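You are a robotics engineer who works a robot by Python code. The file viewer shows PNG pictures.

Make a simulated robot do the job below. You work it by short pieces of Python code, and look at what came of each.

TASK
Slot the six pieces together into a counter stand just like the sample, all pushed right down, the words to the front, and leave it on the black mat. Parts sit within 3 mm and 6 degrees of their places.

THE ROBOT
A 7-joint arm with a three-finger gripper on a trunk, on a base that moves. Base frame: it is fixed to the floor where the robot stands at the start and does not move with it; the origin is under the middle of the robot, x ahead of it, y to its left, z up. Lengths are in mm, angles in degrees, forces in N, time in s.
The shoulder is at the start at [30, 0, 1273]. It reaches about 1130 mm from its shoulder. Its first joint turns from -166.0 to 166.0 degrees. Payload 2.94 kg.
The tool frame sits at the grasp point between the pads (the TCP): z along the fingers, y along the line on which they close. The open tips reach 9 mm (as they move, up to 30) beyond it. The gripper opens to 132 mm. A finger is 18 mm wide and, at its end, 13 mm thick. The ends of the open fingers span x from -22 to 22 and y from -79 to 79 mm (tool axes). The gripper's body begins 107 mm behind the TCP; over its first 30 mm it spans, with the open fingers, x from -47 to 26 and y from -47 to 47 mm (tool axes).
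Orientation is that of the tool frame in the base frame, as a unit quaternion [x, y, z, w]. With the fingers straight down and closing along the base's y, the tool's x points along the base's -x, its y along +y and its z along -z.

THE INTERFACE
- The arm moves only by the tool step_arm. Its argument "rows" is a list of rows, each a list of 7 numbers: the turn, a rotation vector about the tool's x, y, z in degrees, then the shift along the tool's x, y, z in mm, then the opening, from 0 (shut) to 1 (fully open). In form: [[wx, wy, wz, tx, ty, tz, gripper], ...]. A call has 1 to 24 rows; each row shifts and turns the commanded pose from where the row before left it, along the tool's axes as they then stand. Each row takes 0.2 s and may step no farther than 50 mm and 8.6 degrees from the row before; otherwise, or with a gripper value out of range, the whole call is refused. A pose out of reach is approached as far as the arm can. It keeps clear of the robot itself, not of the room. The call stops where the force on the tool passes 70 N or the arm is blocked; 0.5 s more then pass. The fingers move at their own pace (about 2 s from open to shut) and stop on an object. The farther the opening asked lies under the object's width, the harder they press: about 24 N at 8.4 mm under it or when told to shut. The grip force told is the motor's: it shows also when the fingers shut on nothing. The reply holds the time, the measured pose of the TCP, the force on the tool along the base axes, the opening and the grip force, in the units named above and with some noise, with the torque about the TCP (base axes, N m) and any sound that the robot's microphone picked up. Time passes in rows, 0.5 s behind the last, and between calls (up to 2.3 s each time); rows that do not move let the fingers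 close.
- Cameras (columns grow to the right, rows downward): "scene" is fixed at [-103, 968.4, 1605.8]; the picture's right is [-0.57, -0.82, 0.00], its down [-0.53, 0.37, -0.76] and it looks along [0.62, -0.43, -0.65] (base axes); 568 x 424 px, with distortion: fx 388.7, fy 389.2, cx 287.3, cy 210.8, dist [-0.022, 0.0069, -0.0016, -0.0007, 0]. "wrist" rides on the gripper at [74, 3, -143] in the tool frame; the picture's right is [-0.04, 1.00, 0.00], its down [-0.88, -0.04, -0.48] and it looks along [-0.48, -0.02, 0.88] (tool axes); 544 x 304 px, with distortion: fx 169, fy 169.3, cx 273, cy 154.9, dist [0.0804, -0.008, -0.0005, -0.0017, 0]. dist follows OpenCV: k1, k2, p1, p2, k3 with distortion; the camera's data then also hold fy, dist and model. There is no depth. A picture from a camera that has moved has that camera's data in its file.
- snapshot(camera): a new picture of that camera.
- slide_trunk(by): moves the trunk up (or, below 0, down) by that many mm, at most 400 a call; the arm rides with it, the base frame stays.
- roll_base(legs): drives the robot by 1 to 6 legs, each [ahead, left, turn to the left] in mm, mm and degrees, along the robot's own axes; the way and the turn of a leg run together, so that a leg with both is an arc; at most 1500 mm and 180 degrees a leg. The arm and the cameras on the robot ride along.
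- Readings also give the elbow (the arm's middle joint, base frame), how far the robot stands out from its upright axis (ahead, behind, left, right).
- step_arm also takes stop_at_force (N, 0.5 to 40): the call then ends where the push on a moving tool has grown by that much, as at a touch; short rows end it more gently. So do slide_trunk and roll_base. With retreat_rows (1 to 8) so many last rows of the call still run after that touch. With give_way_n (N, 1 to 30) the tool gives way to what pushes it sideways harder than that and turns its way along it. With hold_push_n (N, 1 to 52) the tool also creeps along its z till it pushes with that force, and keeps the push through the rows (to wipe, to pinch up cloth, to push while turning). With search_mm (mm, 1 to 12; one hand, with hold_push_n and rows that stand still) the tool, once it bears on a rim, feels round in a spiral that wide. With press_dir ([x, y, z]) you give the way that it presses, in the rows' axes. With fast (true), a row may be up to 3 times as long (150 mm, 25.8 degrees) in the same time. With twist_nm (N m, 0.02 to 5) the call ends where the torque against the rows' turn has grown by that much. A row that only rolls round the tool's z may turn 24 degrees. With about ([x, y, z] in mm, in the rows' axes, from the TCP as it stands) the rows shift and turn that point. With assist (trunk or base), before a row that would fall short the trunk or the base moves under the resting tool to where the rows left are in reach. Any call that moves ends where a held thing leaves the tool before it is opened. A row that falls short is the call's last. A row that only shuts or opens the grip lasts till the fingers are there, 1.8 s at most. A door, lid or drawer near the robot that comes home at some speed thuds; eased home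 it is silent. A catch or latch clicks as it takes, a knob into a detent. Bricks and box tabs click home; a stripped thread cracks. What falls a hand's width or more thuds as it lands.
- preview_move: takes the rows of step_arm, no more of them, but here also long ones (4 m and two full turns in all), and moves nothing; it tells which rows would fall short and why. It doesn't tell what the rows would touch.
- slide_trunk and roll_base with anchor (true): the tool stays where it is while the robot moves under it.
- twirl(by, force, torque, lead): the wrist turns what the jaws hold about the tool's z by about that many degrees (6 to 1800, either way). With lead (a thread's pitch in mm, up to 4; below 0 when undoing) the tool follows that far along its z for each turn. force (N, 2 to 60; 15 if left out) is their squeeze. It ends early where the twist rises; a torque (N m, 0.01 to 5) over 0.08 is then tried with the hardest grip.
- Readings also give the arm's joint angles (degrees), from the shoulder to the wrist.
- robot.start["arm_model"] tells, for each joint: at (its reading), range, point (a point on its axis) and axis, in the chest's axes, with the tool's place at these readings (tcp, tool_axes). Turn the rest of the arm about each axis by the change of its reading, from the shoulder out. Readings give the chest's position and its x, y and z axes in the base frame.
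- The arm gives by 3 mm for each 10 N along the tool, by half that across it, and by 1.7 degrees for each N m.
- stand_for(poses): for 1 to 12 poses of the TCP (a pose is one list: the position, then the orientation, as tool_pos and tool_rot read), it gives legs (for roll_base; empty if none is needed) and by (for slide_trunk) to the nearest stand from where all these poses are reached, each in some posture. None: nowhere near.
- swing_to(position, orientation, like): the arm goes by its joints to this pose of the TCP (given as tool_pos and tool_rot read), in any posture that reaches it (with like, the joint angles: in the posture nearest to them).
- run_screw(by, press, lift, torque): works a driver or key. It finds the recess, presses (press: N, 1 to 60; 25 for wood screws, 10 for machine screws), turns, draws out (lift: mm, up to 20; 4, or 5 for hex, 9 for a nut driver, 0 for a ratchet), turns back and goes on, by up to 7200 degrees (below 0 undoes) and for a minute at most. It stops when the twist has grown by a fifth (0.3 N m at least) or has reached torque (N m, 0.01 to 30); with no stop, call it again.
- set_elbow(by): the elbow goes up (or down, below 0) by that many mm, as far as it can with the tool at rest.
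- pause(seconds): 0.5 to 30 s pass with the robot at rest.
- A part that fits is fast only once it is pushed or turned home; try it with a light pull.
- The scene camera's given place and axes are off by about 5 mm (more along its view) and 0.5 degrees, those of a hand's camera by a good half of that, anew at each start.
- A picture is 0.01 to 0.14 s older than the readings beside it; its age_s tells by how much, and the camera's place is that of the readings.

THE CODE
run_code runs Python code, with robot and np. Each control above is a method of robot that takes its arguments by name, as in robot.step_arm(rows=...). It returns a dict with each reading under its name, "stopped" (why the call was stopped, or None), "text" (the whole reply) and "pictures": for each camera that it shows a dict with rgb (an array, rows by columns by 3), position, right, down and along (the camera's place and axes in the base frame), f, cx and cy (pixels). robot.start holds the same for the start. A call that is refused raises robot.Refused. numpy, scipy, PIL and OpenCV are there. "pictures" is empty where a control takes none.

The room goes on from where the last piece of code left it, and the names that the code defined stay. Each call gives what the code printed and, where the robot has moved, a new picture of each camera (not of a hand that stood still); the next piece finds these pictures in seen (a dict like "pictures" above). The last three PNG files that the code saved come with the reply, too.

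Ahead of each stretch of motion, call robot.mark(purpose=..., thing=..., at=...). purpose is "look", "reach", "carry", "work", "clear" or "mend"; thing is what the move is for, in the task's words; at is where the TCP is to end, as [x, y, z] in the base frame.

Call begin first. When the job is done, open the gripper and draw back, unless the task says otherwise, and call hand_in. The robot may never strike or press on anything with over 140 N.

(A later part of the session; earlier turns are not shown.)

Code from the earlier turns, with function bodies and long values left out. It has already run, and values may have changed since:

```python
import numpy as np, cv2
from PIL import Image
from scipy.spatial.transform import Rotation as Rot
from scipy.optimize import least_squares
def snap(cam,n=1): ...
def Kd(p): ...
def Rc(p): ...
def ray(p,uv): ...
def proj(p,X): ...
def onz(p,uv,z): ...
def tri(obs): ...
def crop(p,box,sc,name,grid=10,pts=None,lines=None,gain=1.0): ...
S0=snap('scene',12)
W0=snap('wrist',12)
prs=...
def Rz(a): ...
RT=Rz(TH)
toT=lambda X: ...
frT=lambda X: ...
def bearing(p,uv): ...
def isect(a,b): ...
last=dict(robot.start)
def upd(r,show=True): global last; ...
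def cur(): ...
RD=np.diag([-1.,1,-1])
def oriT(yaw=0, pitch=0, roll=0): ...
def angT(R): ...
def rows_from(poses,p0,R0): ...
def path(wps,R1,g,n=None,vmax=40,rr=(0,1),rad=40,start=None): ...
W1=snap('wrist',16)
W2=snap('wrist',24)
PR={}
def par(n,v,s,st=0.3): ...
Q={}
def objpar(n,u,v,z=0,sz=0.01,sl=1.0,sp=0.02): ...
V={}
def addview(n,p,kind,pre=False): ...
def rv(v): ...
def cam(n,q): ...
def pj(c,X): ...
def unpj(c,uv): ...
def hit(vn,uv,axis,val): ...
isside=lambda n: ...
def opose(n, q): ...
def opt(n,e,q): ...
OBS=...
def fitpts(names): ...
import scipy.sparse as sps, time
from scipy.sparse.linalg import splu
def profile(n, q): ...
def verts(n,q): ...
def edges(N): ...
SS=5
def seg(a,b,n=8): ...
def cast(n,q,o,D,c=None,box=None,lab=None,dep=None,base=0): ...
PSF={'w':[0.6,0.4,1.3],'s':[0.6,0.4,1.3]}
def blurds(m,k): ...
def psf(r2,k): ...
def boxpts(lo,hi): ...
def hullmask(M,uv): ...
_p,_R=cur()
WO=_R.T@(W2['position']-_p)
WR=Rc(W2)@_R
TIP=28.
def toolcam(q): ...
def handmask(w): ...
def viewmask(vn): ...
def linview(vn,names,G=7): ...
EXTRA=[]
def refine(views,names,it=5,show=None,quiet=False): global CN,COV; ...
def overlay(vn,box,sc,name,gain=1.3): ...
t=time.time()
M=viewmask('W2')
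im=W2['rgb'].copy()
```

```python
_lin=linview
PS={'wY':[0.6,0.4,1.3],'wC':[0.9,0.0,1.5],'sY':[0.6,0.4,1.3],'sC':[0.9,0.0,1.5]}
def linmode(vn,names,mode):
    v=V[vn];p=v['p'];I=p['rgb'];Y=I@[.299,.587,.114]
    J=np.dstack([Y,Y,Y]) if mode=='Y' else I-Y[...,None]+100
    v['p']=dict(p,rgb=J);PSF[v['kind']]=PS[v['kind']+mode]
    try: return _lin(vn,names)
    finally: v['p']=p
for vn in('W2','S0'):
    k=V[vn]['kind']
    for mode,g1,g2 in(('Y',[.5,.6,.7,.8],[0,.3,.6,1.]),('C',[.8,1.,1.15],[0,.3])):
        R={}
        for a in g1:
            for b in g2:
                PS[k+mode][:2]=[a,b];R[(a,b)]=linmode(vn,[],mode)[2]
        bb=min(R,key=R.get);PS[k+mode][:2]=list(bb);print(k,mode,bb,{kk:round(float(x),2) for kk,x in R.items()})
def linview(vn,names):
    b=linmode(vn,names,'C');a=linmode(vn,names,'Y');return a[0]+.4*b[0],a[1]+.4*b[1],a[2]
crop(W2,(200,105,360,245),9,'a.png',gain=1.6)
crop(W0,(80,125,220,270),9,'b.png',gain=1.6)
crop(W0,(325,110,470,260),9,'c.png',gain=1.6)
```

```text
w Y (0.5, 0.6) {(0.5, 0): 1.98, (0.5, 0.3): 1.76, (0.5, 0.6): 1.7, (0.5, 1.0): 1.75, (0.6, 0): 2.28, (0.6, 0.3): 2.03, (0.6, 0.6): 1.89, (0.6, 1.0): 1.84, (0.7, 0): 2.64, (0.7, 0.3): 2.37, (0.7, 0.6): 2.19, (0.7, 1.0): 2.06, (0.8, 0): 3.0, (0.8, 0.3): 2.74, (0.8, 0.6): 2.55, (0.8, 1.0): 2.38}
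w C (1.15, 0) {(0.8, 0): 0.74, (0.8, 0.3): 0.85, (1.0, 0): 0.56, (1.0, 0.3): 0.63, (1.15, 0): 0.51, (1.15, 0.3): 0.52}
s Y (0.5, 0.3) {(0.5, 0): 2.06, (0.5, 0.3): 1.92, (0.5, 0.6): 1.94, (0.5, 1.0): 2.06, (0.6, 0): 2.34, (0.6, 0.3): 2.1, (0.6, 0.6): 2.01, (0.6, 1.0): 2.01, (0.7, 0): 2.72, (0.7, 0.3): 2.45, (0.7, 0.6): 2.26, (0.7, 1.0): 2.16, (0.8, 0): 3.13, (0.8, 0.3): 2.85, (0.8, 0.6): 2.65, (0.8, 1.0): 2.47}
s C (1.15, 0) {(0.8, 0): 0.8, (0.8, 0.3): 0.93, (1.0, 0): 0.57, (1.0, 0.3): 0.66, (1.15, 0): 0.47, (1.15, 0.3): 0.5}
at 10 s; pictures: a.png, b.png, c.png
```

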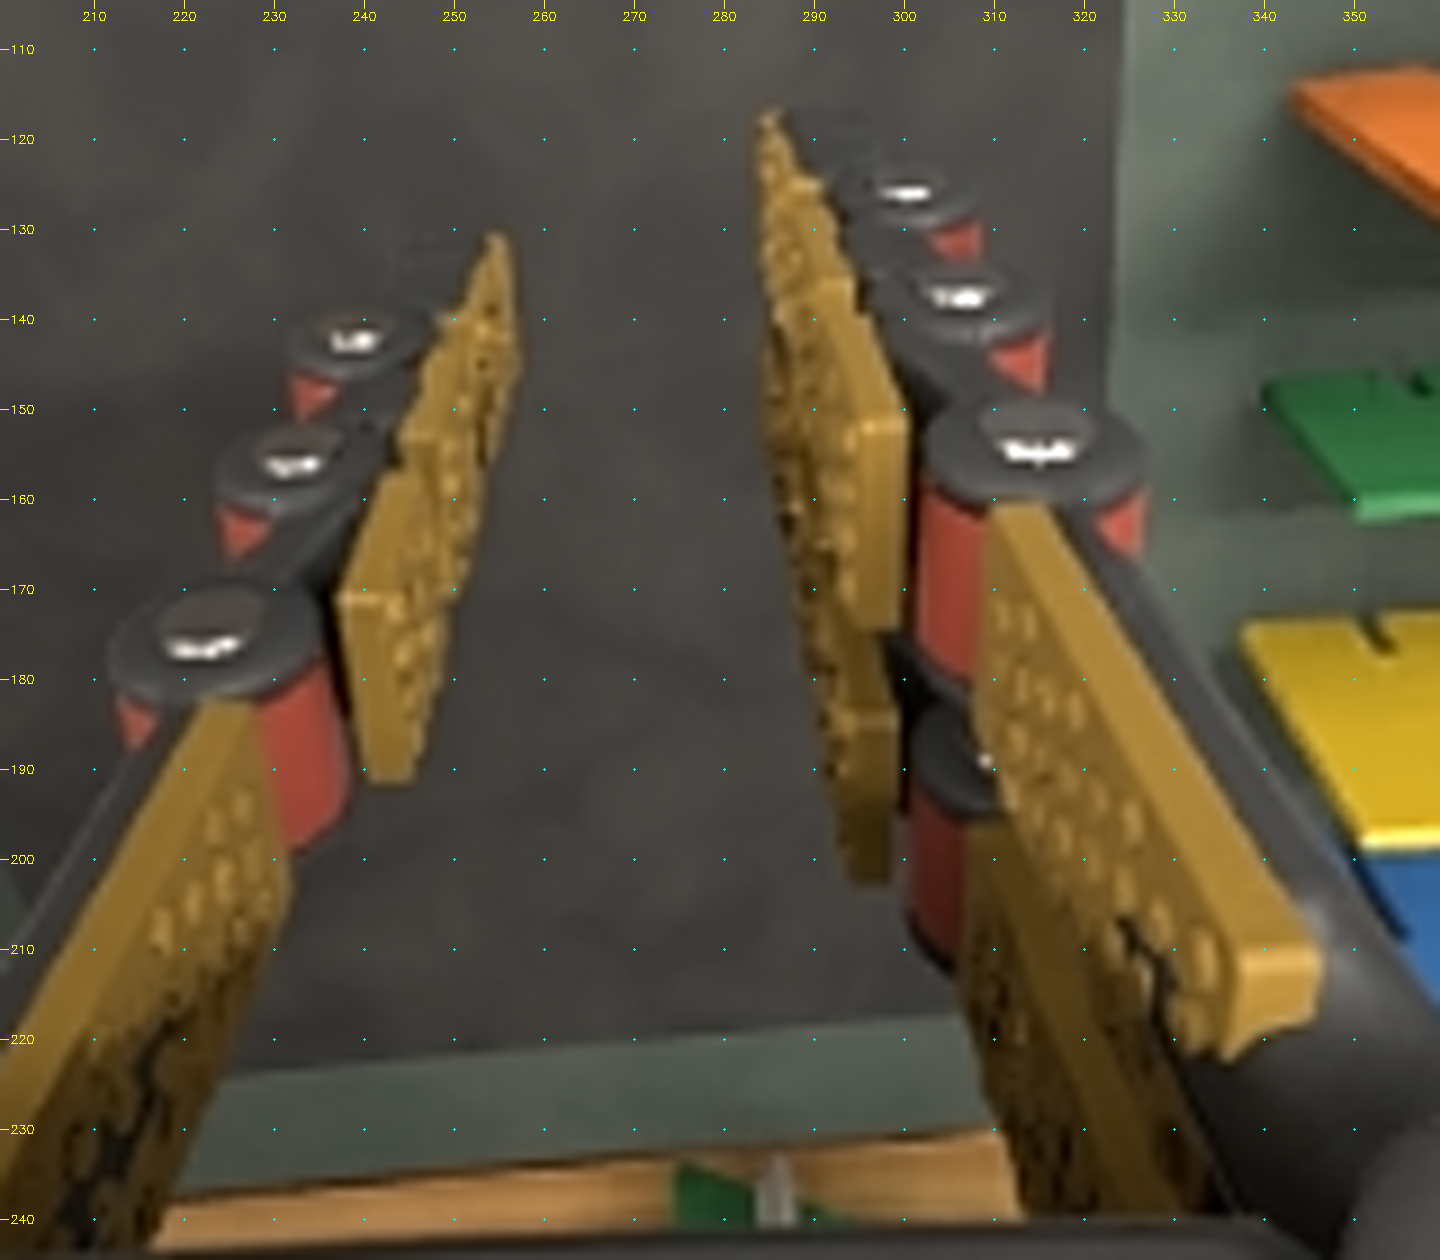

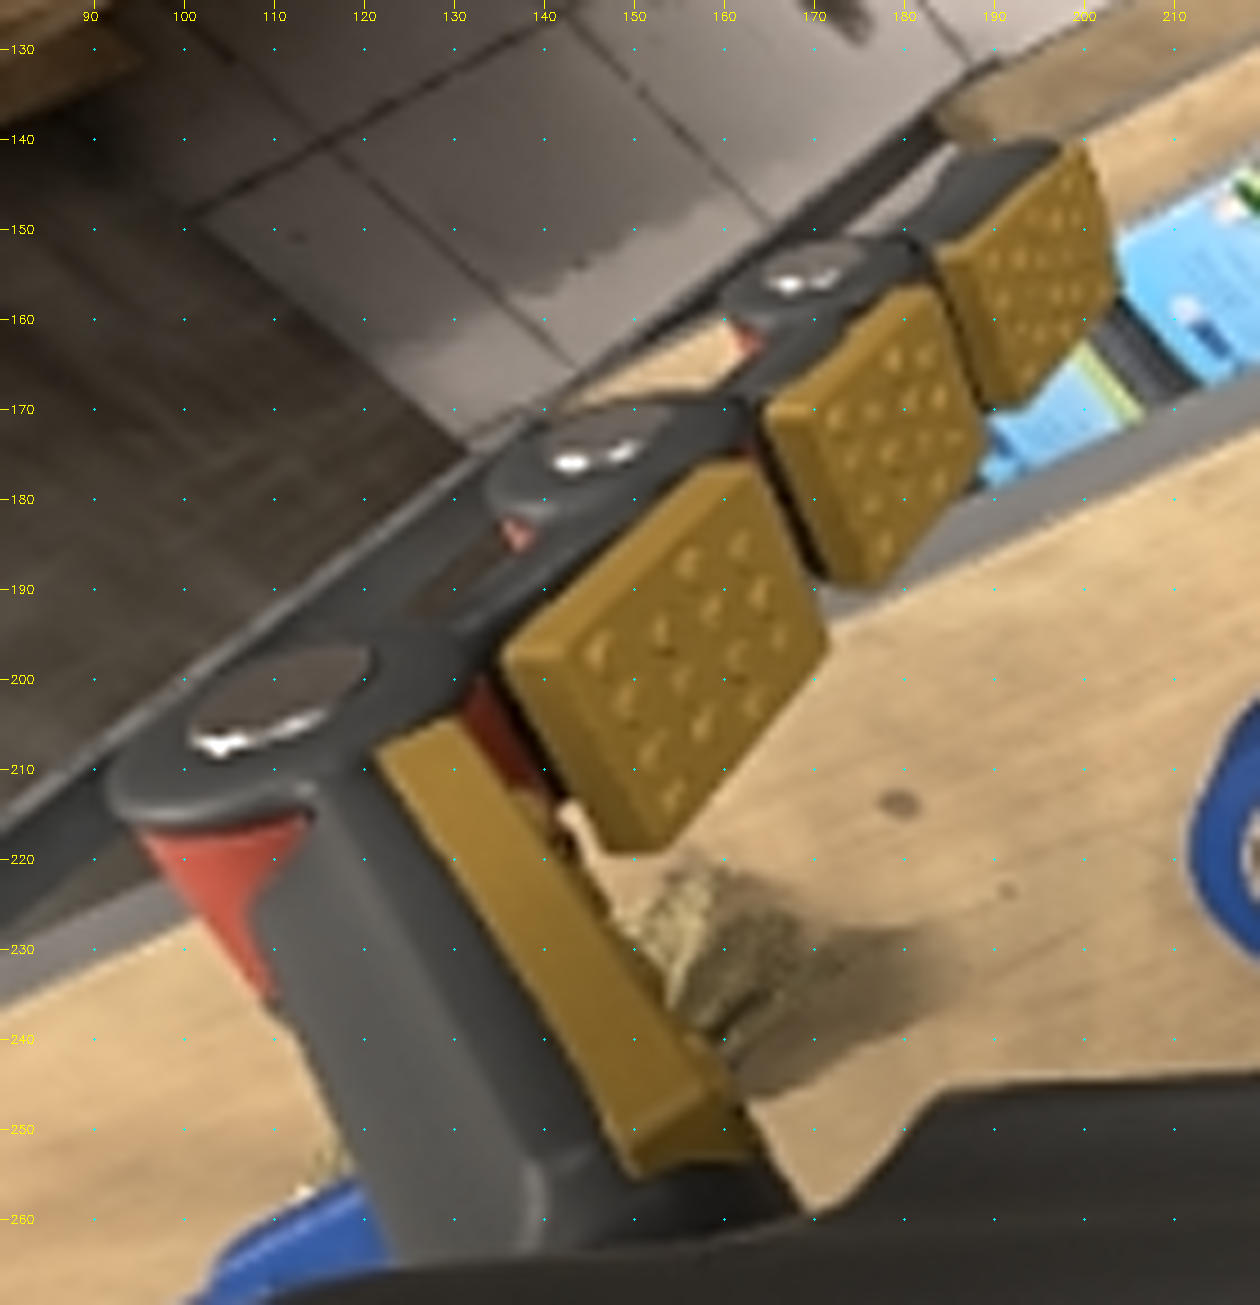

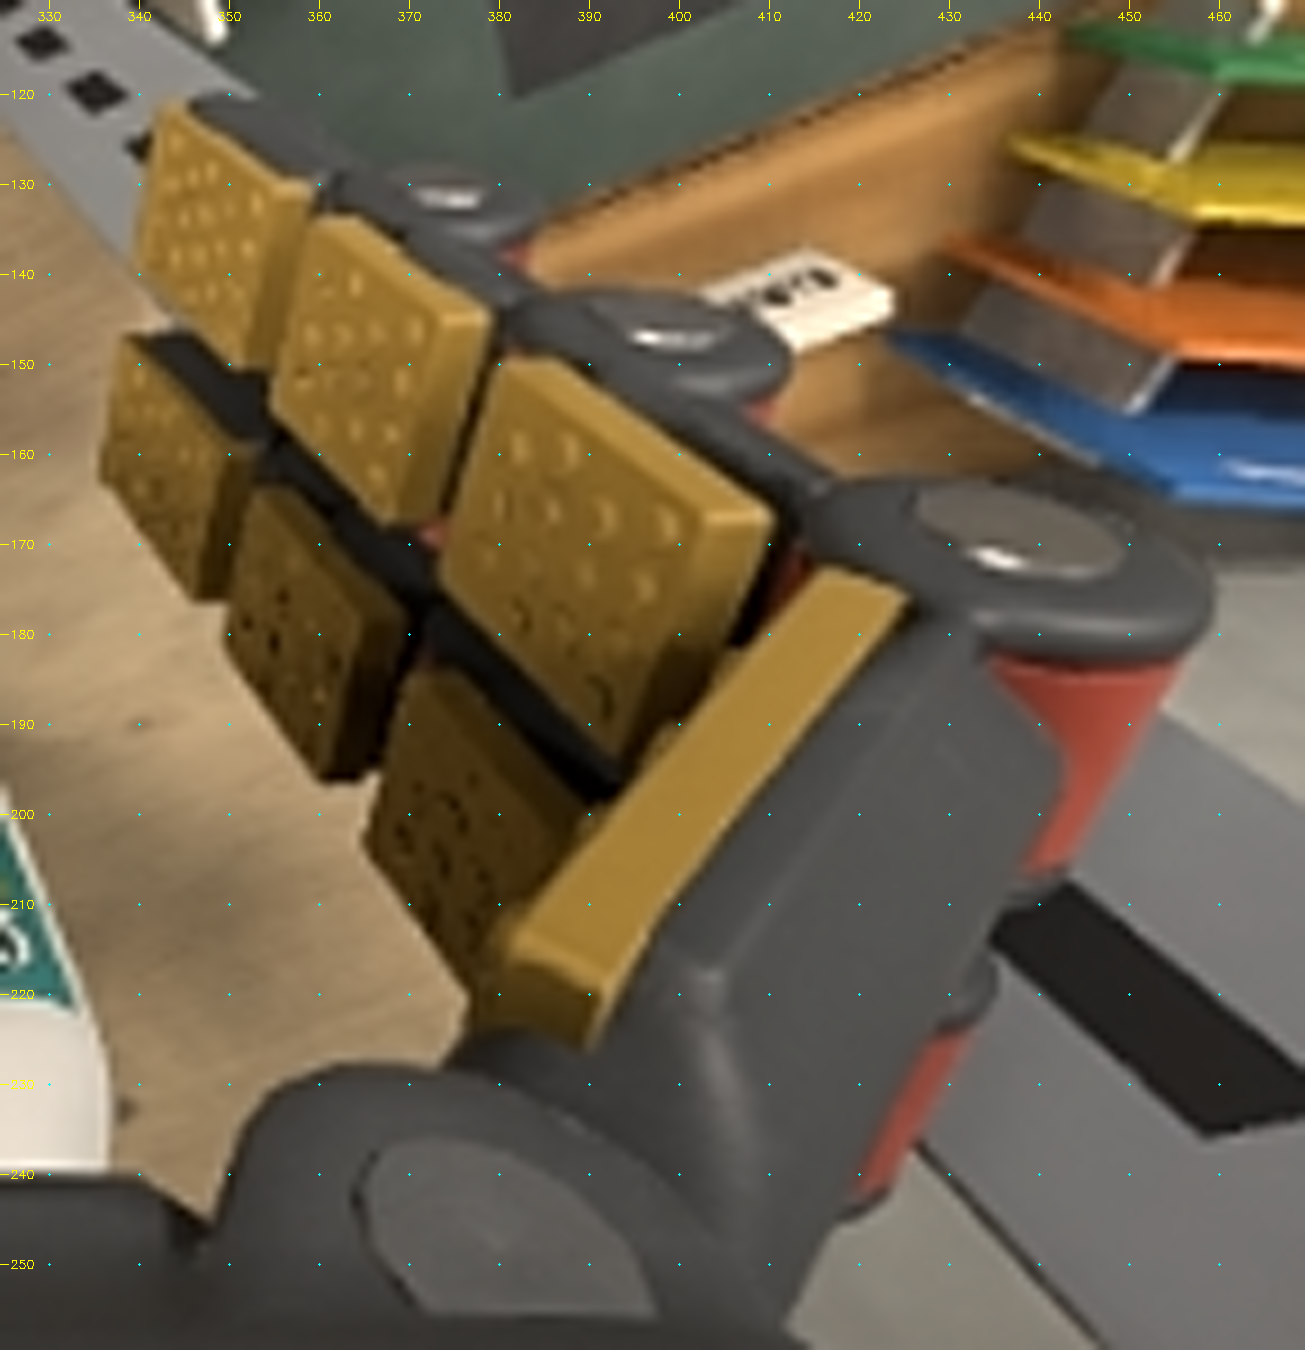

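```python
PS['wY']=[0.5,0.6,1.3];PS['sY']=[0.5,0.45,1.3];PS['wC']=[1.2,0,1.5];PS['sC']=[1.2,0,1.5]
for n,v,s_ in [('f_w',8.7,0.5),('f_a',13,0.5),('f_zt',9,0.7),('f_dz',20,3),('f_n',66,10),('f_f',48,10),('f_y',0,0.7)]: par(n,v,s_)
FO=[(132,-1,0,1,'t',(199.7,140.3)),(132,-1,0,-1,'t',(204.3,157.5)),(132,-1,0,1,'n',(142.5,197)),(132,-1,0,-1,'n',(153.3,219.4)),(132,-1,0,1,'f',(162.7,175.8)),(132,-1,0,-1,'f',(171.8,196.7)),
(132,1,1,1,'t',(342.3,120.8)),(132,1,-1,1,'t',(338.3,146.7)),(132,1,-1,-1,'t',(335.3,162.6)),(132,1,1,1,'n',(402.5,167.3)),(132,1,1,-1,'n',(393,195)),(132,1,1,1,'f',(380.3,149)),(132,1,1,-1,'f',(373,173.5)),(132,1,-1,1,'f',(370.3,183.5)),(132,1,-1,-1,'f',(364.7,203)),
(30,-1,0,1,'t',(255.7,130.3)),(30,-1,0,1,'n',(243,171)),(30,-1,0,-1,'n',(245.3,191.3)),(30,1,1,1,'t',(284,116.7)),(30,1,1,1,'n',(295,151.8)),(30,1,1,-1,'n',(294.5,174.5)),(30,1,-1,1,'n',(294.3,183.5)),(30,1,-1,-1,'n',(293.7,202.8))]
def fres(q):
    c=toolcam(q)
    X=[(a*q['f_a']+b*q['f_w'],s*(w/2+q['f_y']),q['f_zt']+(q['f_dz'] if w==30 else 0)-{'t':0,'n':q['f_n'],'f':q['f_f']}[k]) for w,s,a,b,k,uv in FO]
    return ((pj(c,X)-[f[5] for f in FO])/0.6).ravel()
EXTRA[:]=[fres]
refine(['S0','W0','W1','W2'],list(Q),4)
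print(fres(Q)*.6); print(toolcam(Q)[:2])
```

```text
0 [1.92 1.82 1.77 1.7 ] step 14.04
3 [1.91 1.8  1.8  1.7 ] step 0.24
w_rx 0.09±0.05; w_tx 2.43±0.22; s_rx 0.49±0.03; s_tx 1.80±1.31; w_ry -0.06±0.06; w_ty 2.35±0.41; s_ry -0.56±0.09; s_ty -2.55±0.87; w_rz 0.08±0.08; w_tz 0.88±0.90; s_rz 0.19±0.07; s_tz -10.06±2.94; w_f -0.30±0.13; s_f -0.02±0.21; w_cx -0.22±0.13; w_cy -0.41±0.14; od_u -0.03±0.93; od_v 0.32±1.18; od_a -0.06±0.07; z0 861.59±1.19; sL 156.48±0.35; sT 5.45±0.02; sh1 31.77±0.09; sh2 49.83±0.12; sh3 67.77±0.15; sp 40.11±0.09; sw 5.27±0.06; sd0 14.99±0.16; sd1 16.22±7.85; sd2 28.16±0.22; sd3 39.95±0.29; so 0.19±0.05; pW 170.84±0.45; pT 5.33±0.03; pS 110.34±0.29; pw 5.77±0.12; Hg 54.30±0.22; Hy 74.58±0.20; Ho 94.60±0.26; Hb 117.63±0.28; Dg 14.48±0.49; Dy 15.22±0.20; Do 27.57±0.35; Db 39.07±0.29; sc 1.70±0.07; pc 1.30±0.21; zp 0.51±0.16; zs 0.01±0.08; mu 626.51±0.64; mv 308.27±0.51; mU 320.97±0.72; mV 300.80±0.67; ma 0.16±0.11; A_u 606.81±0.79; A_v 112.71±0.74; A_a 0.17±0.11; A_l 0.12±0.06; B_u 606.85±0.87; B_v 52.53±0.84; B_a 0.21±0.11; B_l 0.10±0.07; o_u 515.24±0.61; o_v 578.52±0.65; o_a 0.21±0.11; o_l 0.04±0.05; g_u 585.62±0.68; g_v 578.89±0.69; g_a 0.19±0.11; g_l 0.01±0.16; y_u 655.73±0.76; y_v 579.07±0.74; y_a 0.16±0.11; y_l 0.07±0.09; b_u 726.09±0.88; b_v 579.29±0.81; b_a 0.15±0.12; b_l -0.01±0.09; cr 1.45±0.08; f_w 8.83±0.11; f_a 12.95±0.14; f_zt 9.12±0.68; f_dz 21.63±0.37; f_n 78.79±0.55; f_f 59.13±0.53; f_y 2.08±0.21
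[-0.45 -0.55 -0.59 -1.68 -0.59 -0.07  0.55  0.43  0.82 -0.16  0.47 -0.26  1.08 -0.14  0.84 -0.35  1.41 -0.87  0.19  0.06 -0.53 -0.2  -0.42  0.63 -0.1   0.42
 -0.23  0.57  0.05  0.71 -1.32 -0.18  0.04 -0.35  0.77 -0.11  1.82  0.22 -0.88 -0.26 -0.77  0.05 -0.71  0.74 -0.38  0.32]
(array([  71.21,    5.79, -143.2 ]), array([[-0.04,  1.  ,  0.  ],
       [-0.88, -0.04, -0.47],
       [-0.47, -0.02,  0.88]]))
at 10 s; pictures: none, as the robot has not moved
```

```python
par('f_tp',0,0.05,0.01);par('f_tp2',0,0.05,0.01);par('f_y2',0,1.)
def fres(q):
    c=toolcam(q);X=[]
    for w,s,a,b,k,uv in FO:
        l={'t':0,'n':q['f_n'],'f':q['f_f']}[k]
        X.append((a*q['f_a']+b*q['f_w'],s*(w/2+(q['f_y']+l*q['f_tp'] if w==30 else q['f_y2']+l*q['f_tp2'])),q['f_zt']+(q['f_dz'] if w==30 else 0)-l))
    return ((pj(c,X)-[f[5] for f in FO])/0.6).ravel()
EXTRA[:]=[fres]
PR['mU']=(320,.15,.3);PR['mV']=(300,.15,.3);PR['sp']=(40,.03,.3)
refine(['S0','W0','W1','W2'],list(Q),4)
print(fres(Q)*.6); print(toolcam(Q)[:2])
def tri2(obs):
    A=np.zeros((3,3));b=np.zeros(3)
    for vn,uv in obs:
        c=cam(vn,Q);r=unpj(c,uv)[0];r/=np.linalg.norm(r);M=np.eye(3)-np.outer(r,r);A+=M;b+=M@c[0]
    X=np.linalg.solve(A,b);return X,[np.round(pj(cam(vn,Q),X)-uv,1) for vn,uv in obs]
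prs['sideL top']=((183.3,250),(507,111.5));prs['sideR top']=((223.2,235.8),(466.5,109.5));prs['sideL bot']=((185.4,257.8),(495,108.7));prs['sideR bot']=((224.8,244),(456.5,107.3))
for k,(a,b) in prs.items(): print(k,*tri2([('S0',a),('W0',b)]))
```

```text
0 [1.91 1.8  1.81 1.7 ] step 4.3
3 [1.91 1.8  1.8  1.69] step 0.1
w_rx 0.04±0.05; w_tx 2.55±0.23; s_rx 0.49±0.03; s_tx 1.60±1.36; w_ry -0.09±0.06; w_ty 1.67±0.43; s_ry -0.54±0.09; s_ty -0.88±1.13; w_rz 0.11±0.08; w_tz 2.97±1.76; s_rz 0.22±0.07; s_tz -5.87±2.50; w_f -0.15±0.12; s_f -0.04±0.21; w_cx -0.19±0.12; w_cy -0.32±0.12; od_u -0.35±0.93; od_v 1.75±0.82; od_a -0.05±0.07; z0 859.92±1.67; sL 156.05±0.10; sT 5.44±0.02; sh1 31.73±0.07; sh2 49.75±0.08; sh3 67.66±0.09; sw 5.27±0.06; sd0 14.98±0.16; sd1 16.31±7.88; sd2 28.12±0.21; sd3 39.86±0.28; so 0.19±0.05; pW 170.34±0.18; pT 5.31±0.03; pS 110.00±0.13; pw 5.76±0.12; Hg 54.22±0.19; Hy 74.44±0.15; Ho 94.48±0.18; Hb 117.43±0.18; Dg 14.48±0.49; Dy 15.18±0.19; Do 27.57±0.33; Db 39.00±0.28; sc 1.74±0.07; pc 1.31±0.21; zp 0.48±0.15; zs 0.01±0.08; mu 626.49±0.86; mv 308.21±0.51; mU 320.06±0.12; mV 299.97±0.12; ma 0.12±0.11; A_u 606.71±0.99; A_v 113.22±0.50; A_a 0.13±0.11; A_l 0.09±0.06; B_u 606.70±1.06; B_v 53.19±0.52; B_a 0.17±0.11; B_l 0.06±0.07; o_u 515.73±0.91; o_v 577.81±0.44; o_a 0.17±0.11; o_l 0.00±0.05; g_u 585.92±0.92; g_v 578.11±0.50; g_a 0.16±0.11; g_l -0.03±0.15; y_u 655.83±0.92; y_v 578.24±0.56; y_a 0.13±0.11; y_l 0.04±0.08; b_u 726.01±0.93; b_v 578.42±0.65; b_a 0.12±0.12; b_l -0.06±0.08; cr 1.40±0.07; f_w 8.81±0.14; f_a 12.77±0.18; f_zt 8.97±0.68; f_dz 21.28±0.41; f_n 76.54±0.90; f_f 57.36±0.75; f_y 0.16±0.39; f_y2 0.39±0.70
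[ 0.24 -0.06  0.14 -1.01 -1.03 -0.48  0.2   0.08  0.73 -0.16  0.45 -0.16  0.27  0.35  0.12  0.12  0.71 -0.23  0.51 -0.31 -0.24 -0.49 -0.45  0.65 -0.14  0.56
 -0.17  0.36  0.09  0.62  0.2   0.2  -0.65 -0.49  0.17 -0.16  0.16  0.71 -0.29 -0.33 -0.2   0.08 -0.15  0.42  0.17  0.11]
(array([  70.82,    5.89, -141.04]), array([[-0.04,  1.  ,  0.  ],
       [-0.88, -0.04, -0.47],
       [-0.47, -0.02,  0.88]]))
matFR [467.54 158.13 859.7 ] [array([0.3, 0.1]), array([0.1, 0.3])]
matBR [786.35 158.27 859.9 ] [array([0.1, 0.1]), array([0.1, 0.1])]
greenFR [456.08  19.56 857.04] [array([-0.3, -0.1]), array([-0.1, -0.3])]
sideA top back [683.55 112.3  927.56] [array([-0.2, -0.2]), array([-0.1, -0.2])]
sideA top front [528.89 113.33 893.63] [array([0.2, 0.1]), array([0.1, 0.2])]
sideB top back [683.4   52.62 927.56] [array([-0.1, -0.1]), array([-0.1, -0.1])]
sideB top front [528.82  53.31 892.29] [array([0.3, 0.1]), array([0.2, 0.3])]
blue TR [951.24 263.91 973.45] [array([0., 0.]), array([0., 0.])]
blue TL [1041.12  408.81  973.6 ] [array([0.1, 0.1]), array([0.1, 0.1])]
or TR [917.81 285.52 949.46] [array([0.1, 0.1]), array([0.1, 0.2])]
or TL [1006.97  430.6   950.71] [array([0. , 0.1]), array([0.1, 0.1])]
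ye TR [884.76 306.12 928.68] [array([0., 0.]), array([0., 0.])]
ye TL [973.43 452.39 929.5 ] [array([-0.1, -0.1]), array([-0.1, -0.1])]
gr TR [849.69 327.69 909.37] [array([-0., -0.]), array([-0., -0.])]
gr TL [938.97 473.14 909.6 ] [array([0.1, 0.1]), array([0.1, 0.1])]
board FL [848.44 547.77 852.58] [array([-0.1, -0.1]), array([-0. , -0.1])]
loose blue BR [724.48 494.21 859.75] [array([-0.5, -0.4]), array([-0.3, -0.5])]
loose ye BR [654.87 492.96 860.66] [array([-0.5, -0.3]), array([-0.3, -0.5])]
sideL top [909.25 457.8  883.54] [array([-0.3, -0.3]), array([-0.2, -0.3])]
sideR top [850.7  363.7  884.61] [array([-0.1, -0.1]), array([-0.1, -0.1])]
sideL bot [908.23 458.06 854.15] [array([-0.1, -0.1]), array([-0.1, -0.1])]
sideR bot [850.26 363.64 854.21] [array([-0.3, -0.3]), array([-0.2, -0.3])]
at 10 s; pictures: none, as the robot has not moved
```

```python
TIP=30.5; YAW=0.15
def go(wT,R,g,**k):
    kw={n:k.pop(n) for n in list(k) if n in('stop_at_force','give_way_n','retreat_rows')}
    rows=path([frT(w) for w in wT],R,g/132,**k)
    t=robot.preview_move(rows=rows)['text']
    if 'every row is in reach' not in t: print(t); raise SystemError('reach')
    return upd(robot.step_arm(rows=rows,**kw))
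def mark(p,t,at): robot.mark(purpose=p,thing=t,at=[float(x) for x in frT(at)])
def wview(n,objs,N=24):
    p=snap('wrist',N);p.pop('all');addview(n,p,'w');V[n]['objs']=list(objs);V[n]['w']=last['grip_width']
    # tool pose (table axes) from the camera's data
    R=V[n]['R'].T@WR;V[n]['tR']=R;V[n]['tp']=V[n]['o']-R@WO
    return p
def vp(*ns): return [n+'_'+k+i for n in ns for k in 'rt' for i in 'xyz']
def op(*ns): return [n+'_'+k for n in ns for k in 'uvzalp']
mark('reach','white side piece',[615,113.2,912.5])
go([[615,113.2,975]],oriT(YAW),30)
W3=wview('W3','mAB')
refine(['S0','W0','W1','W2','W3'],list(Q),5,show=lambda n:n[0] in 'wABz' or n.startswith('W3'))
overlay('W3',(170,70,370,260),7,'a.png')
S3=snap('scene',6);crop(S3,(300,30,440,240),6,'b.png',gain=1.5)
```

```text
stop: None | T pos [615.6 114.  973. ] ang [0.12, -0.36, -0.04] F [ 0.8  0.3 -0.2] M [-0.0, -0.01, -0.03] w 30.0 ff 0.1 t 13.1
   > joints allow a turn about the tool's z of: [180.0, -150.0]
   > stops so far: 1
0 [1.91 1.8  1.8  1.7  3.  ] step 2.19
4 [1.91 1.81 1.77 1.71 1.91] step 0.2
w_rx 0.07±0.04; w_tx 2.51±0.18; w_ry -0.08±0.05; w_ty 1.62±0.42; w_rz 0.07±0.06; w_tz 3.12±1.75; w_f -0.17±0.11; w_cx -0.16±0.11; w_cy -0.48±0.11; w_k1 -0.00±0.00; z0 860.43±1.65; zp 0.44±0.15; zs 0.04±0.08; A_u 607.37±0.82; A_v 113.17±0.31; A_z 0.00±0.01; A_a 0.17±0.07; A_l 0.04±0.05; A_p 0.00±0.02; B_u 607.51±0.84; B_v 53.09±0.32; B_z -0.00±0.01; B_a 0.19±0.07; B_l -0.06±0.06; B_p -0.01±0.02; W3_rx 0.06±0.04; W3_tx 0.06±0.24; W3_ry -0.05±0.03; W3_ty -0.44±0.25; W3_rz -0.04±0.04; W3_tz 0.47±0.21
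at 13 s; pictures: scene, wrist, a.png, b.png
```

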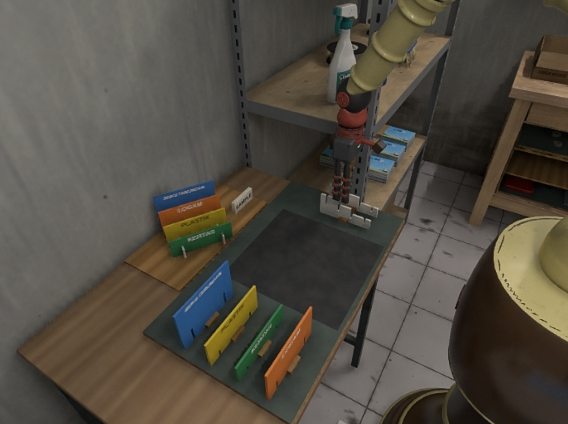

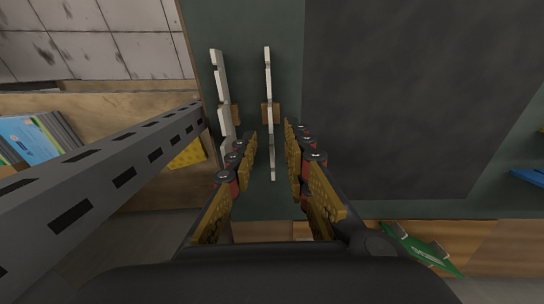

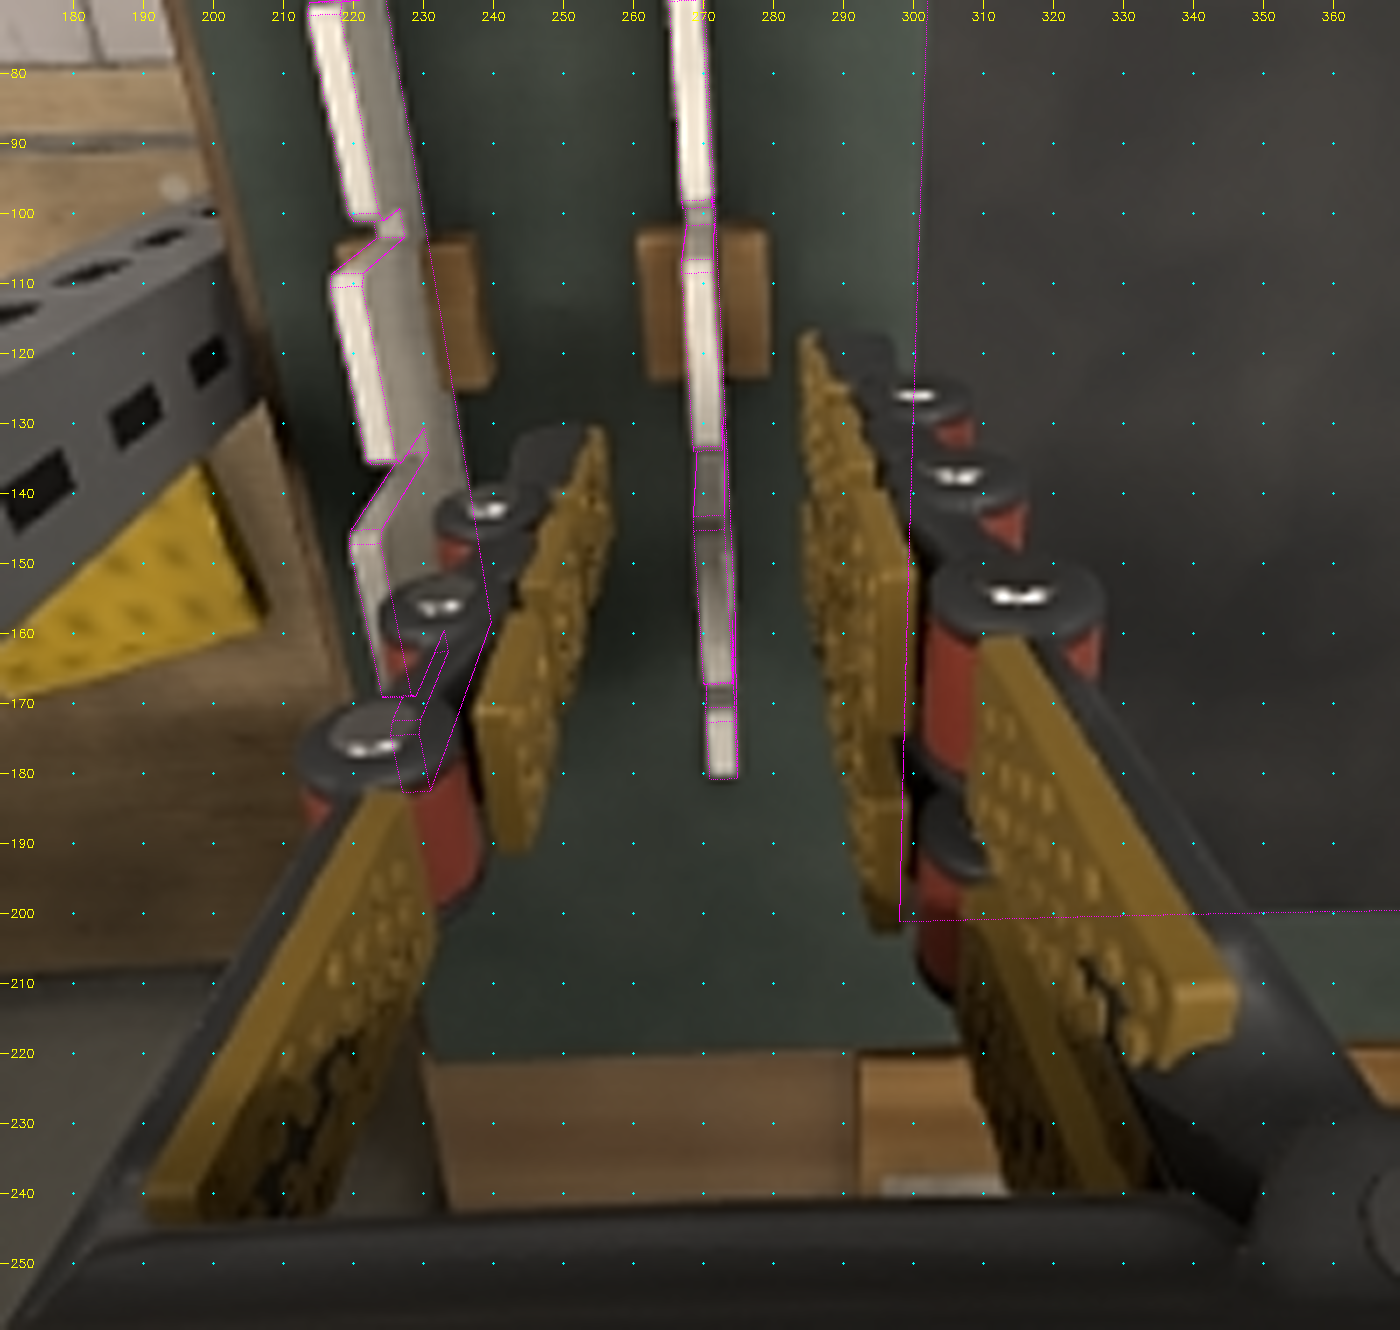

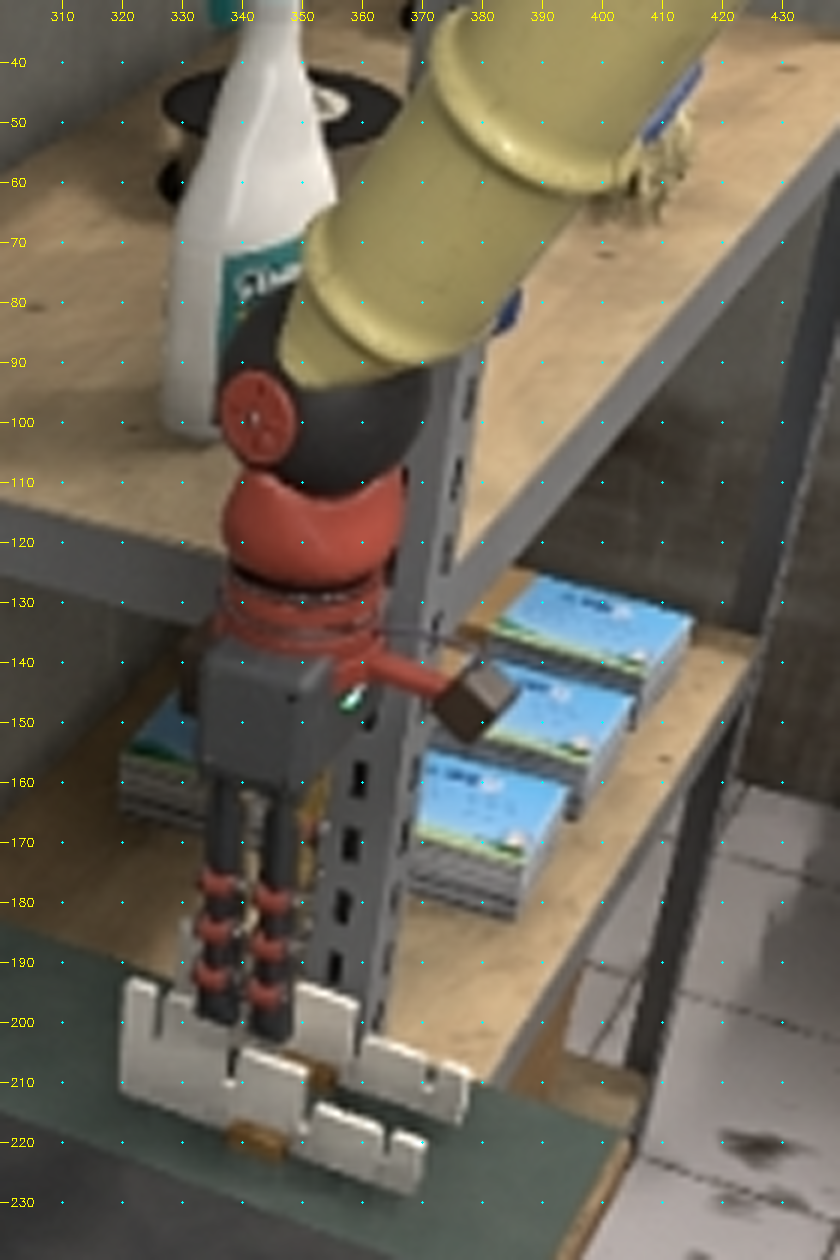

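```python
print(V['W3']['tp'],angT(RT@V['W3']['tR']))
go([[615.3,113.15,913]],oriT(YAW),30,n=5)
```

```text
[615.79 113.94 974.61] [-0.06 -0.25  0.12]
stop: None | T pos [615.2 113.  914.3] ang [0.12, 0.2, -0.16] F [ 0.9 -0.6 -0.1] M [0.01, -0.02, 0.0] w 30.0 ff 0.0 t 15.4
   > joints allow a turn about the tool's z of: [190.0, -150.0]
   > stops so far: 1
at 15 s; pictures: scene, wrist
```

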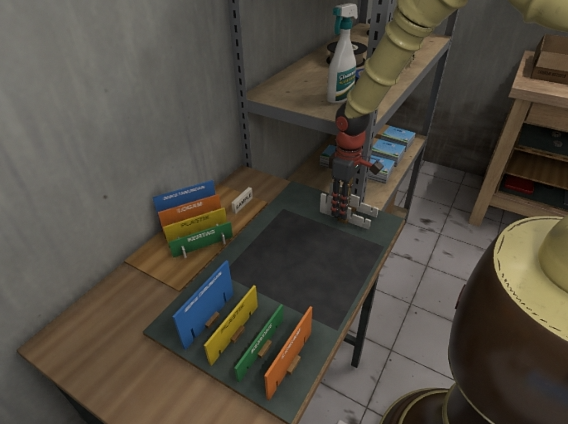

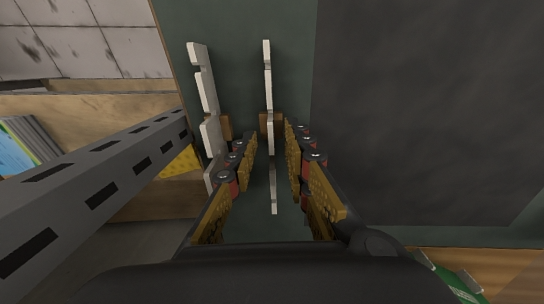

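```python
print(WO,WR.round(4).tolist())
for r in (robot.start,last):
    if 'wrist' in r['pictures']:
        p=r['pictures']['wrist'];R=Rot.from_quat(r['tool_rot']).as_matrix()
        print(R.T@(p['position']-r['tool_pos']),(Rc(p)@R).round(4).tolist(),p['position'])
print([robot.snapshot(camera='wrist')['pictures']['wrist']['position'] for i in range(3)],seen['wrist']['position'])
W4=wview('W4','mAB')
refine(['S0','W0','W1','W2','W3','W4'],list(Q),5,show=lambda n:n[0] in 'wABz' or n.startswith('W4'))
print(V['W4']['tp'],angT(RT@V['W4']['tR']))
def intool(vn,n):
    c=cam(vn,Q);t=toolcam(Q);o,R=opose(n,Q)
    return t[0]+t[1].T@(c[1]@(o-c[0])),t[1].T@c[1]@R
def showin(vn,n):
    o,R=intool(vn,n);print(n,'in tool',o,'rot',Rot.from_matrix(RD@R).as_rotvec(degrees=True))
showin('W4','A')
crop(W4,(0,90,220,304),6,'a.png',gain=1.4)
```

```text
[  73.8     3.47 -142.86] [[-0.0424, 0.9991, 0.0007], [-0.8799, -0.037, -0.4738], [-0.4733, -0.0207, 0.8806]]
[  73.79    2.12 -143.96] [[-0.0431, 0.9991, -0.0032], [-0.8785, -0.0394, -0.476], [-0.4757, -0.0177, 0.8794]] [ 453.1  117.5 1426.8]
[array([ 442.9,  331.3, 1056.9]), array([ 442.9,  331.3, 1056.9]), array([ 442.9,  331.3, 1056.9])] [ 442.9  331.3 1056.9]
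0 [1.91 1.8  1.77 1.7  1.87 2.89] step 0.22
4 [1.91 1.8  1.75 1.71 1.8  2.17] step 0.03
w_rx 0.06±0.04; w_tx 2.43±0.17; w_ry -0.06±0.04; w_ty 1.62±0.42; w_rz 0.08±0.06; w_tz 2.96±1.75; w_f 0.03±0.09; w_cx -0.23±0.10; w_cy -0.45±0.11; w_k1 -0.00±0.00; z0 859.97±1.64; zp 0.40±0.15; zs -0.06±0.08; A_u 607.53±0.80; A_v 113.08±0.25; A_z 0.00±0.01; A_a 0.17±0.07; A_l -0.04±0.05; A_p 0.01±0.02; B_u 607.72±0.81; B_v 53.08±0.26; B_z -0.00±0.01; B_a 0.19±0.07; B_l -0.02±0.05; B_p -0.02±0.02; W4_rx -0.00±0.04; W4_tx 0.18±0.19; W4_ry -0.00±0.03; W4_ty 0.15±0.20; W4_rz 0.03±0.03; W4_tz -0.20±0.19
[615.36 112.26 914.43] [ 0.04  0.3  -0.1 ]
A in tool [ 8.17  0.72 54.73] rot [0.04 0.31 0.15]
at 15 s; pictures: a.png
```

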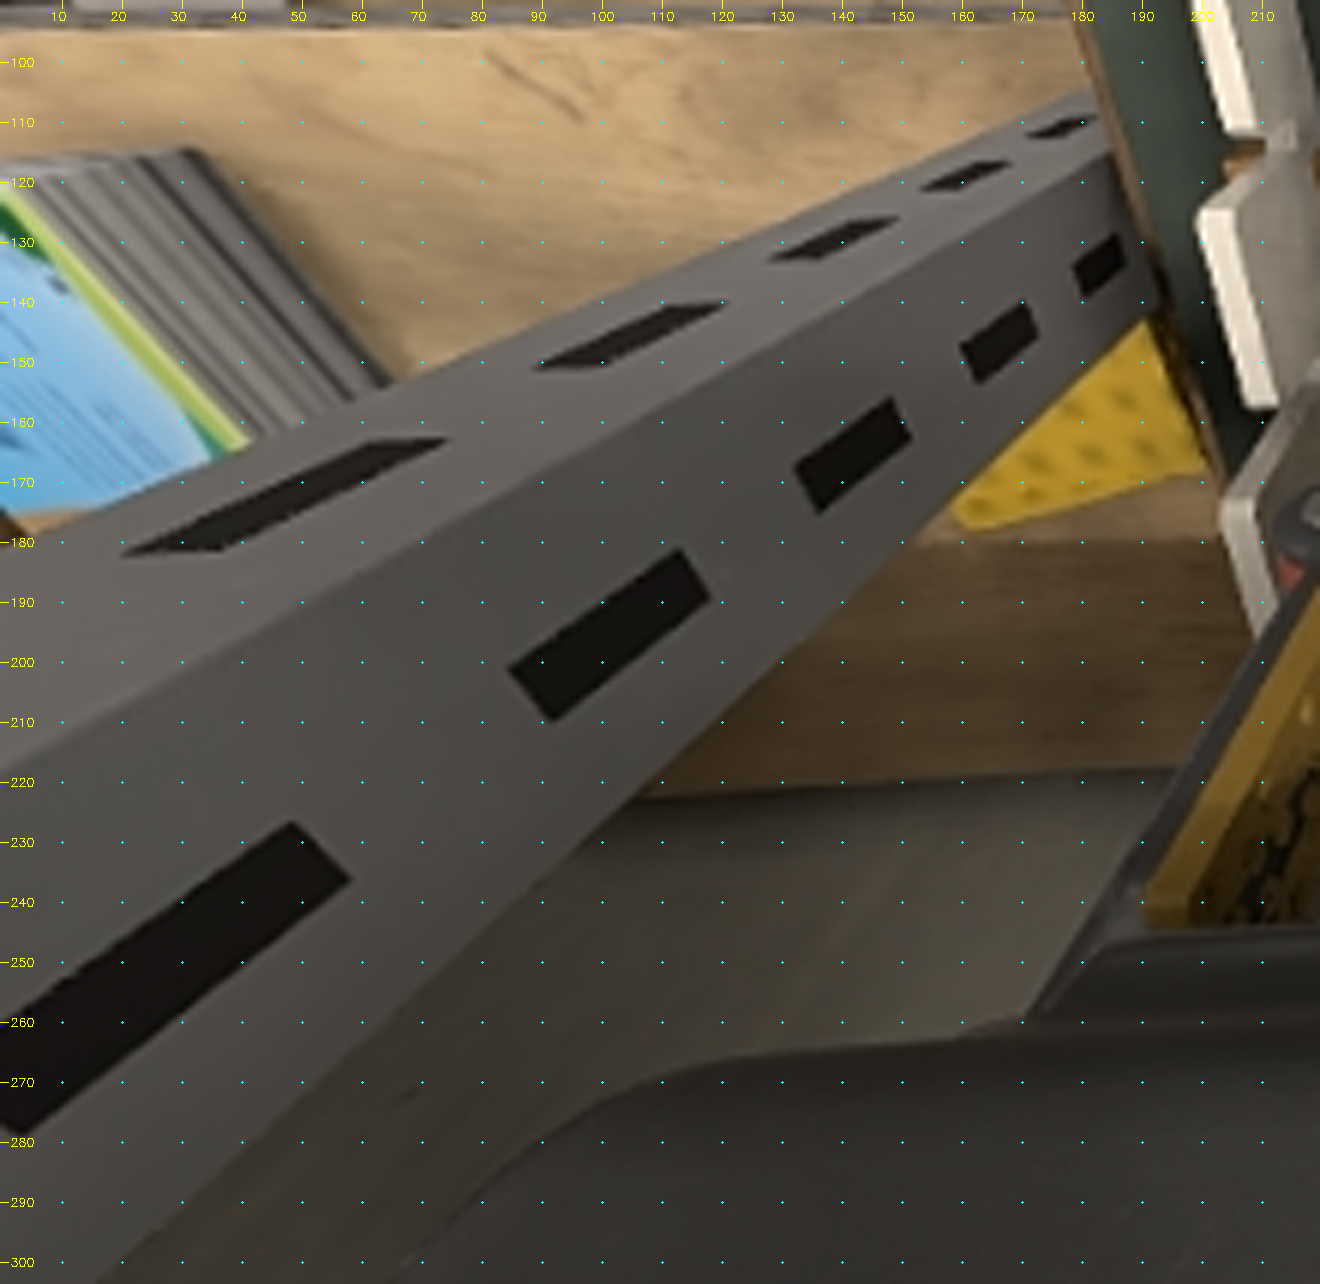

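```python
def toolpose(vn):
    c=cam(vn,Q);t=toolcam(Q);R=c[1].T@t[1];return c[0]-R@t[0],R
def st(vn):
    p,R=toolpose(vn);return frT(p),RT@R
def b2(vn,uv):
    c=cam(vn,Q);r=unpj(c,uv)[0][:2];return c[0][:2],r/np.linalg.norm(r)
print('post corner',isect(b2('W4',(100,162)),b2('W0',(455,189))),isect(b2('W4',(10,207)),b2('W0',(455,189))))
upd(robot.step_arm(rows=[[0,0,0,0,0.6,0,0.0],[0,0,0,0,0,0,0.0],[0,0,0,0,0,0,0.0],[0,0,0,0,0,0,0.0]]))
def clone(n,src,**k):
    objpar(n,0,0,sz=5,sl=3,sp=3)
    for s in 'uvzalp':
        Q[n+'_'+s]=k.get(s,Q[src+'_'+s]);PR[n+'_'+s]=(Q[n+'_'+s],)+PR[n+'_'+s][1:]
clone('A5','A');W5=wview('W5',['m','A5','B'])
refine(['W5'],vp('W5')+op('A5'),5);showin('W5','A5')
overlay('W5',(190,25,350,245),6,'a.png')
```

```text
post corner [601.78  -1.69] [600.48  -2.45]
stop: None | T pos [614.8 113.4 914.6] ang [0.12, 0.2, -0.16] F [-0.3  0.9 -0.2] M [0.03, -0.01, 0.04] w 5.0 ff 22.9 t 16.9
   > mean force: [-0.13, 0.43, 0.16]
   > joints allow a turn about the tool's z of: [180.0, -150.0]
   > stops so far: 1
0 [3.79] step 0.4
4 [2.25] step 0.07
A5_u 607.28±0.06; A5_v 112.66±0.05; A5_z -0.34±0.09; A5_a -0.21±0.03; A5_l 0.31±0.06; A5_p 0.45±0.10
A5 in tool [ 8.   -0.15 55.25] rot [ 0.35  0.67 -0.23]
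at 17 s; pictures: scene, wrist, a.png
```

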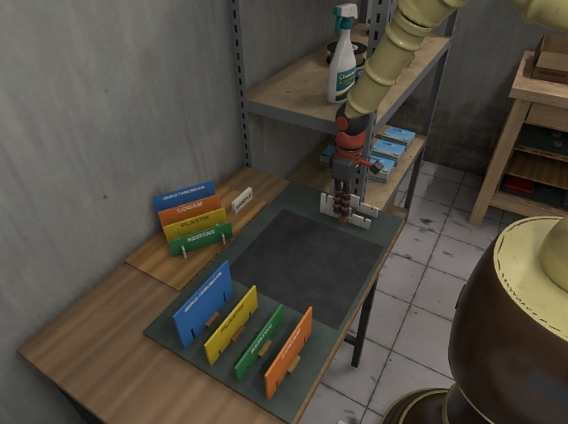

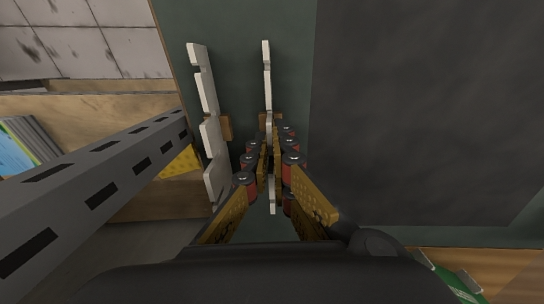

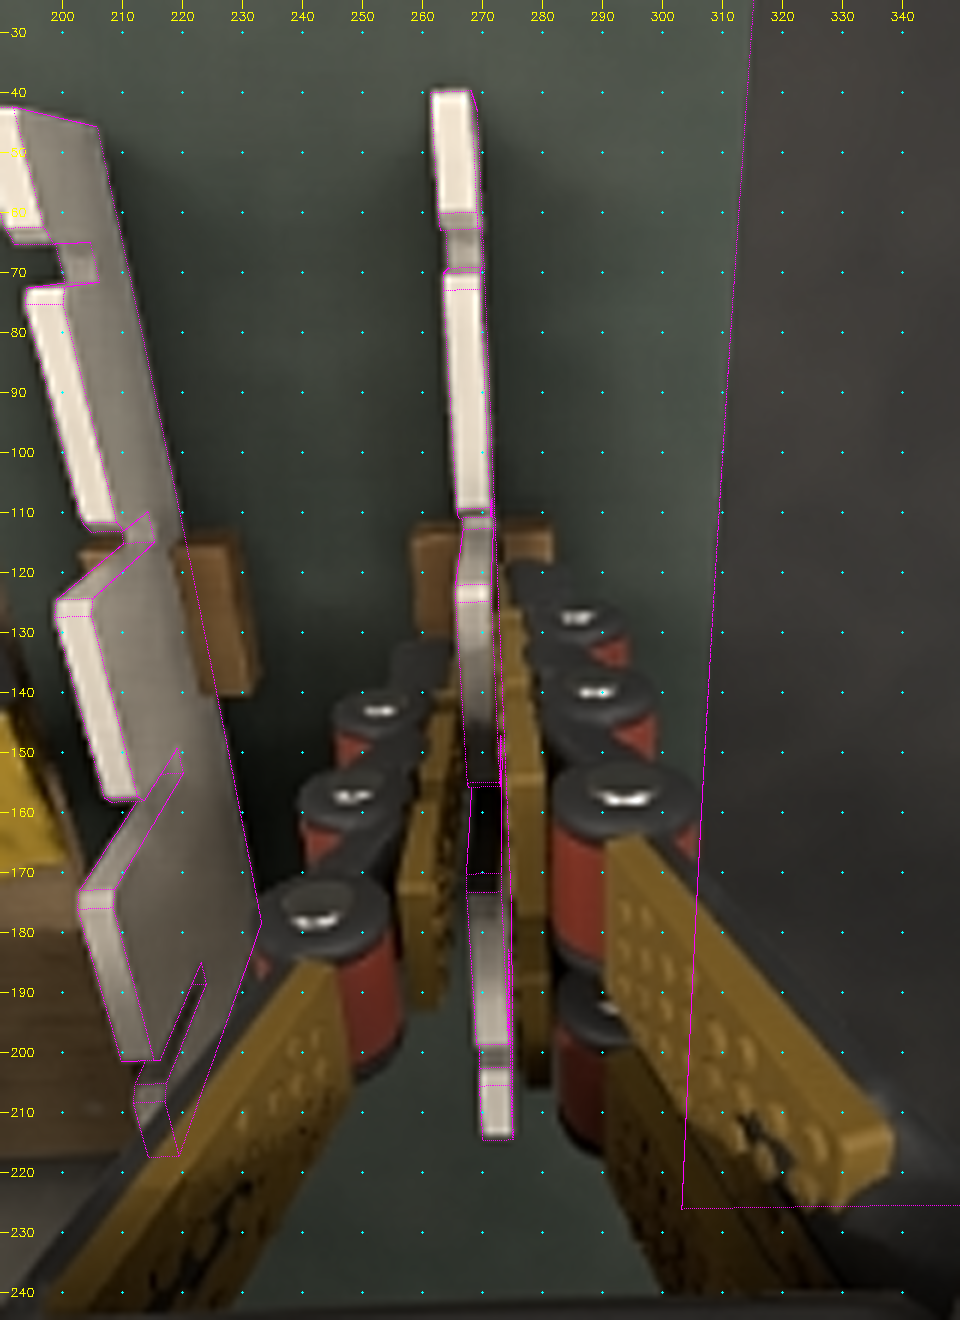

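```python
p,R=toolpose('W5');print(p)
mark('carry','white side piece',[623,363.2,914.6])
go([p+[0,0,50],[623,363.2,p[2]+45],[623,363.2,p[2]+7]],oriT(0.3),0,start=st('W5'),rad=25,n=16)
p1,_=cur();p1=toT(p1)
clone('A6','A5',u=p1[0]-8,v=p1[1],z=p1[2]-p[2]);W6=wview('W6',['m','A6','B','o','g','y','b'])
refine(['W6'],vp('W6')+op('A6'),8,show=lambda n:True);showin('W6','A6')
overlay('W6',(0,0,544,304),3,'a.png')
```

```text
[615.07 112.85 914.91]
stop: None | T pos [622.5 362.4 923.6] ang [0.59, -0.0, 0.0] F [-0.9 -0.7  1.2] M [-0.01, 0.03, 0.03] w 5.0 ff 22.5 t 21.0
   > joints allow a turn about the tool's z of: [160.0, -180.0]
   > stops so far: 1
0 [3.95] step 0.4
7 [1.57] step 0.02
W6_rx 0.00±0.01; W6_ry -0.08±0.00; W6_rz 0.04±0.00; W6_tx -0.15±0.02; W6_ty 0.43±0.03; W6_tz -0.33±0.01; A6_u 614.65±0.04; A6_v 362.99±0.04; A6_z 7.58±0.05; A6_a 0.28±0.02; A6_l 0.14±0.04; A6_p 0.05±0.07
A6 in tool [ 7.71 -0.26 54.83] rot [ 0.13  0.18 -0.22]
at 21 s; pictures: scene, wrist, a.png
```

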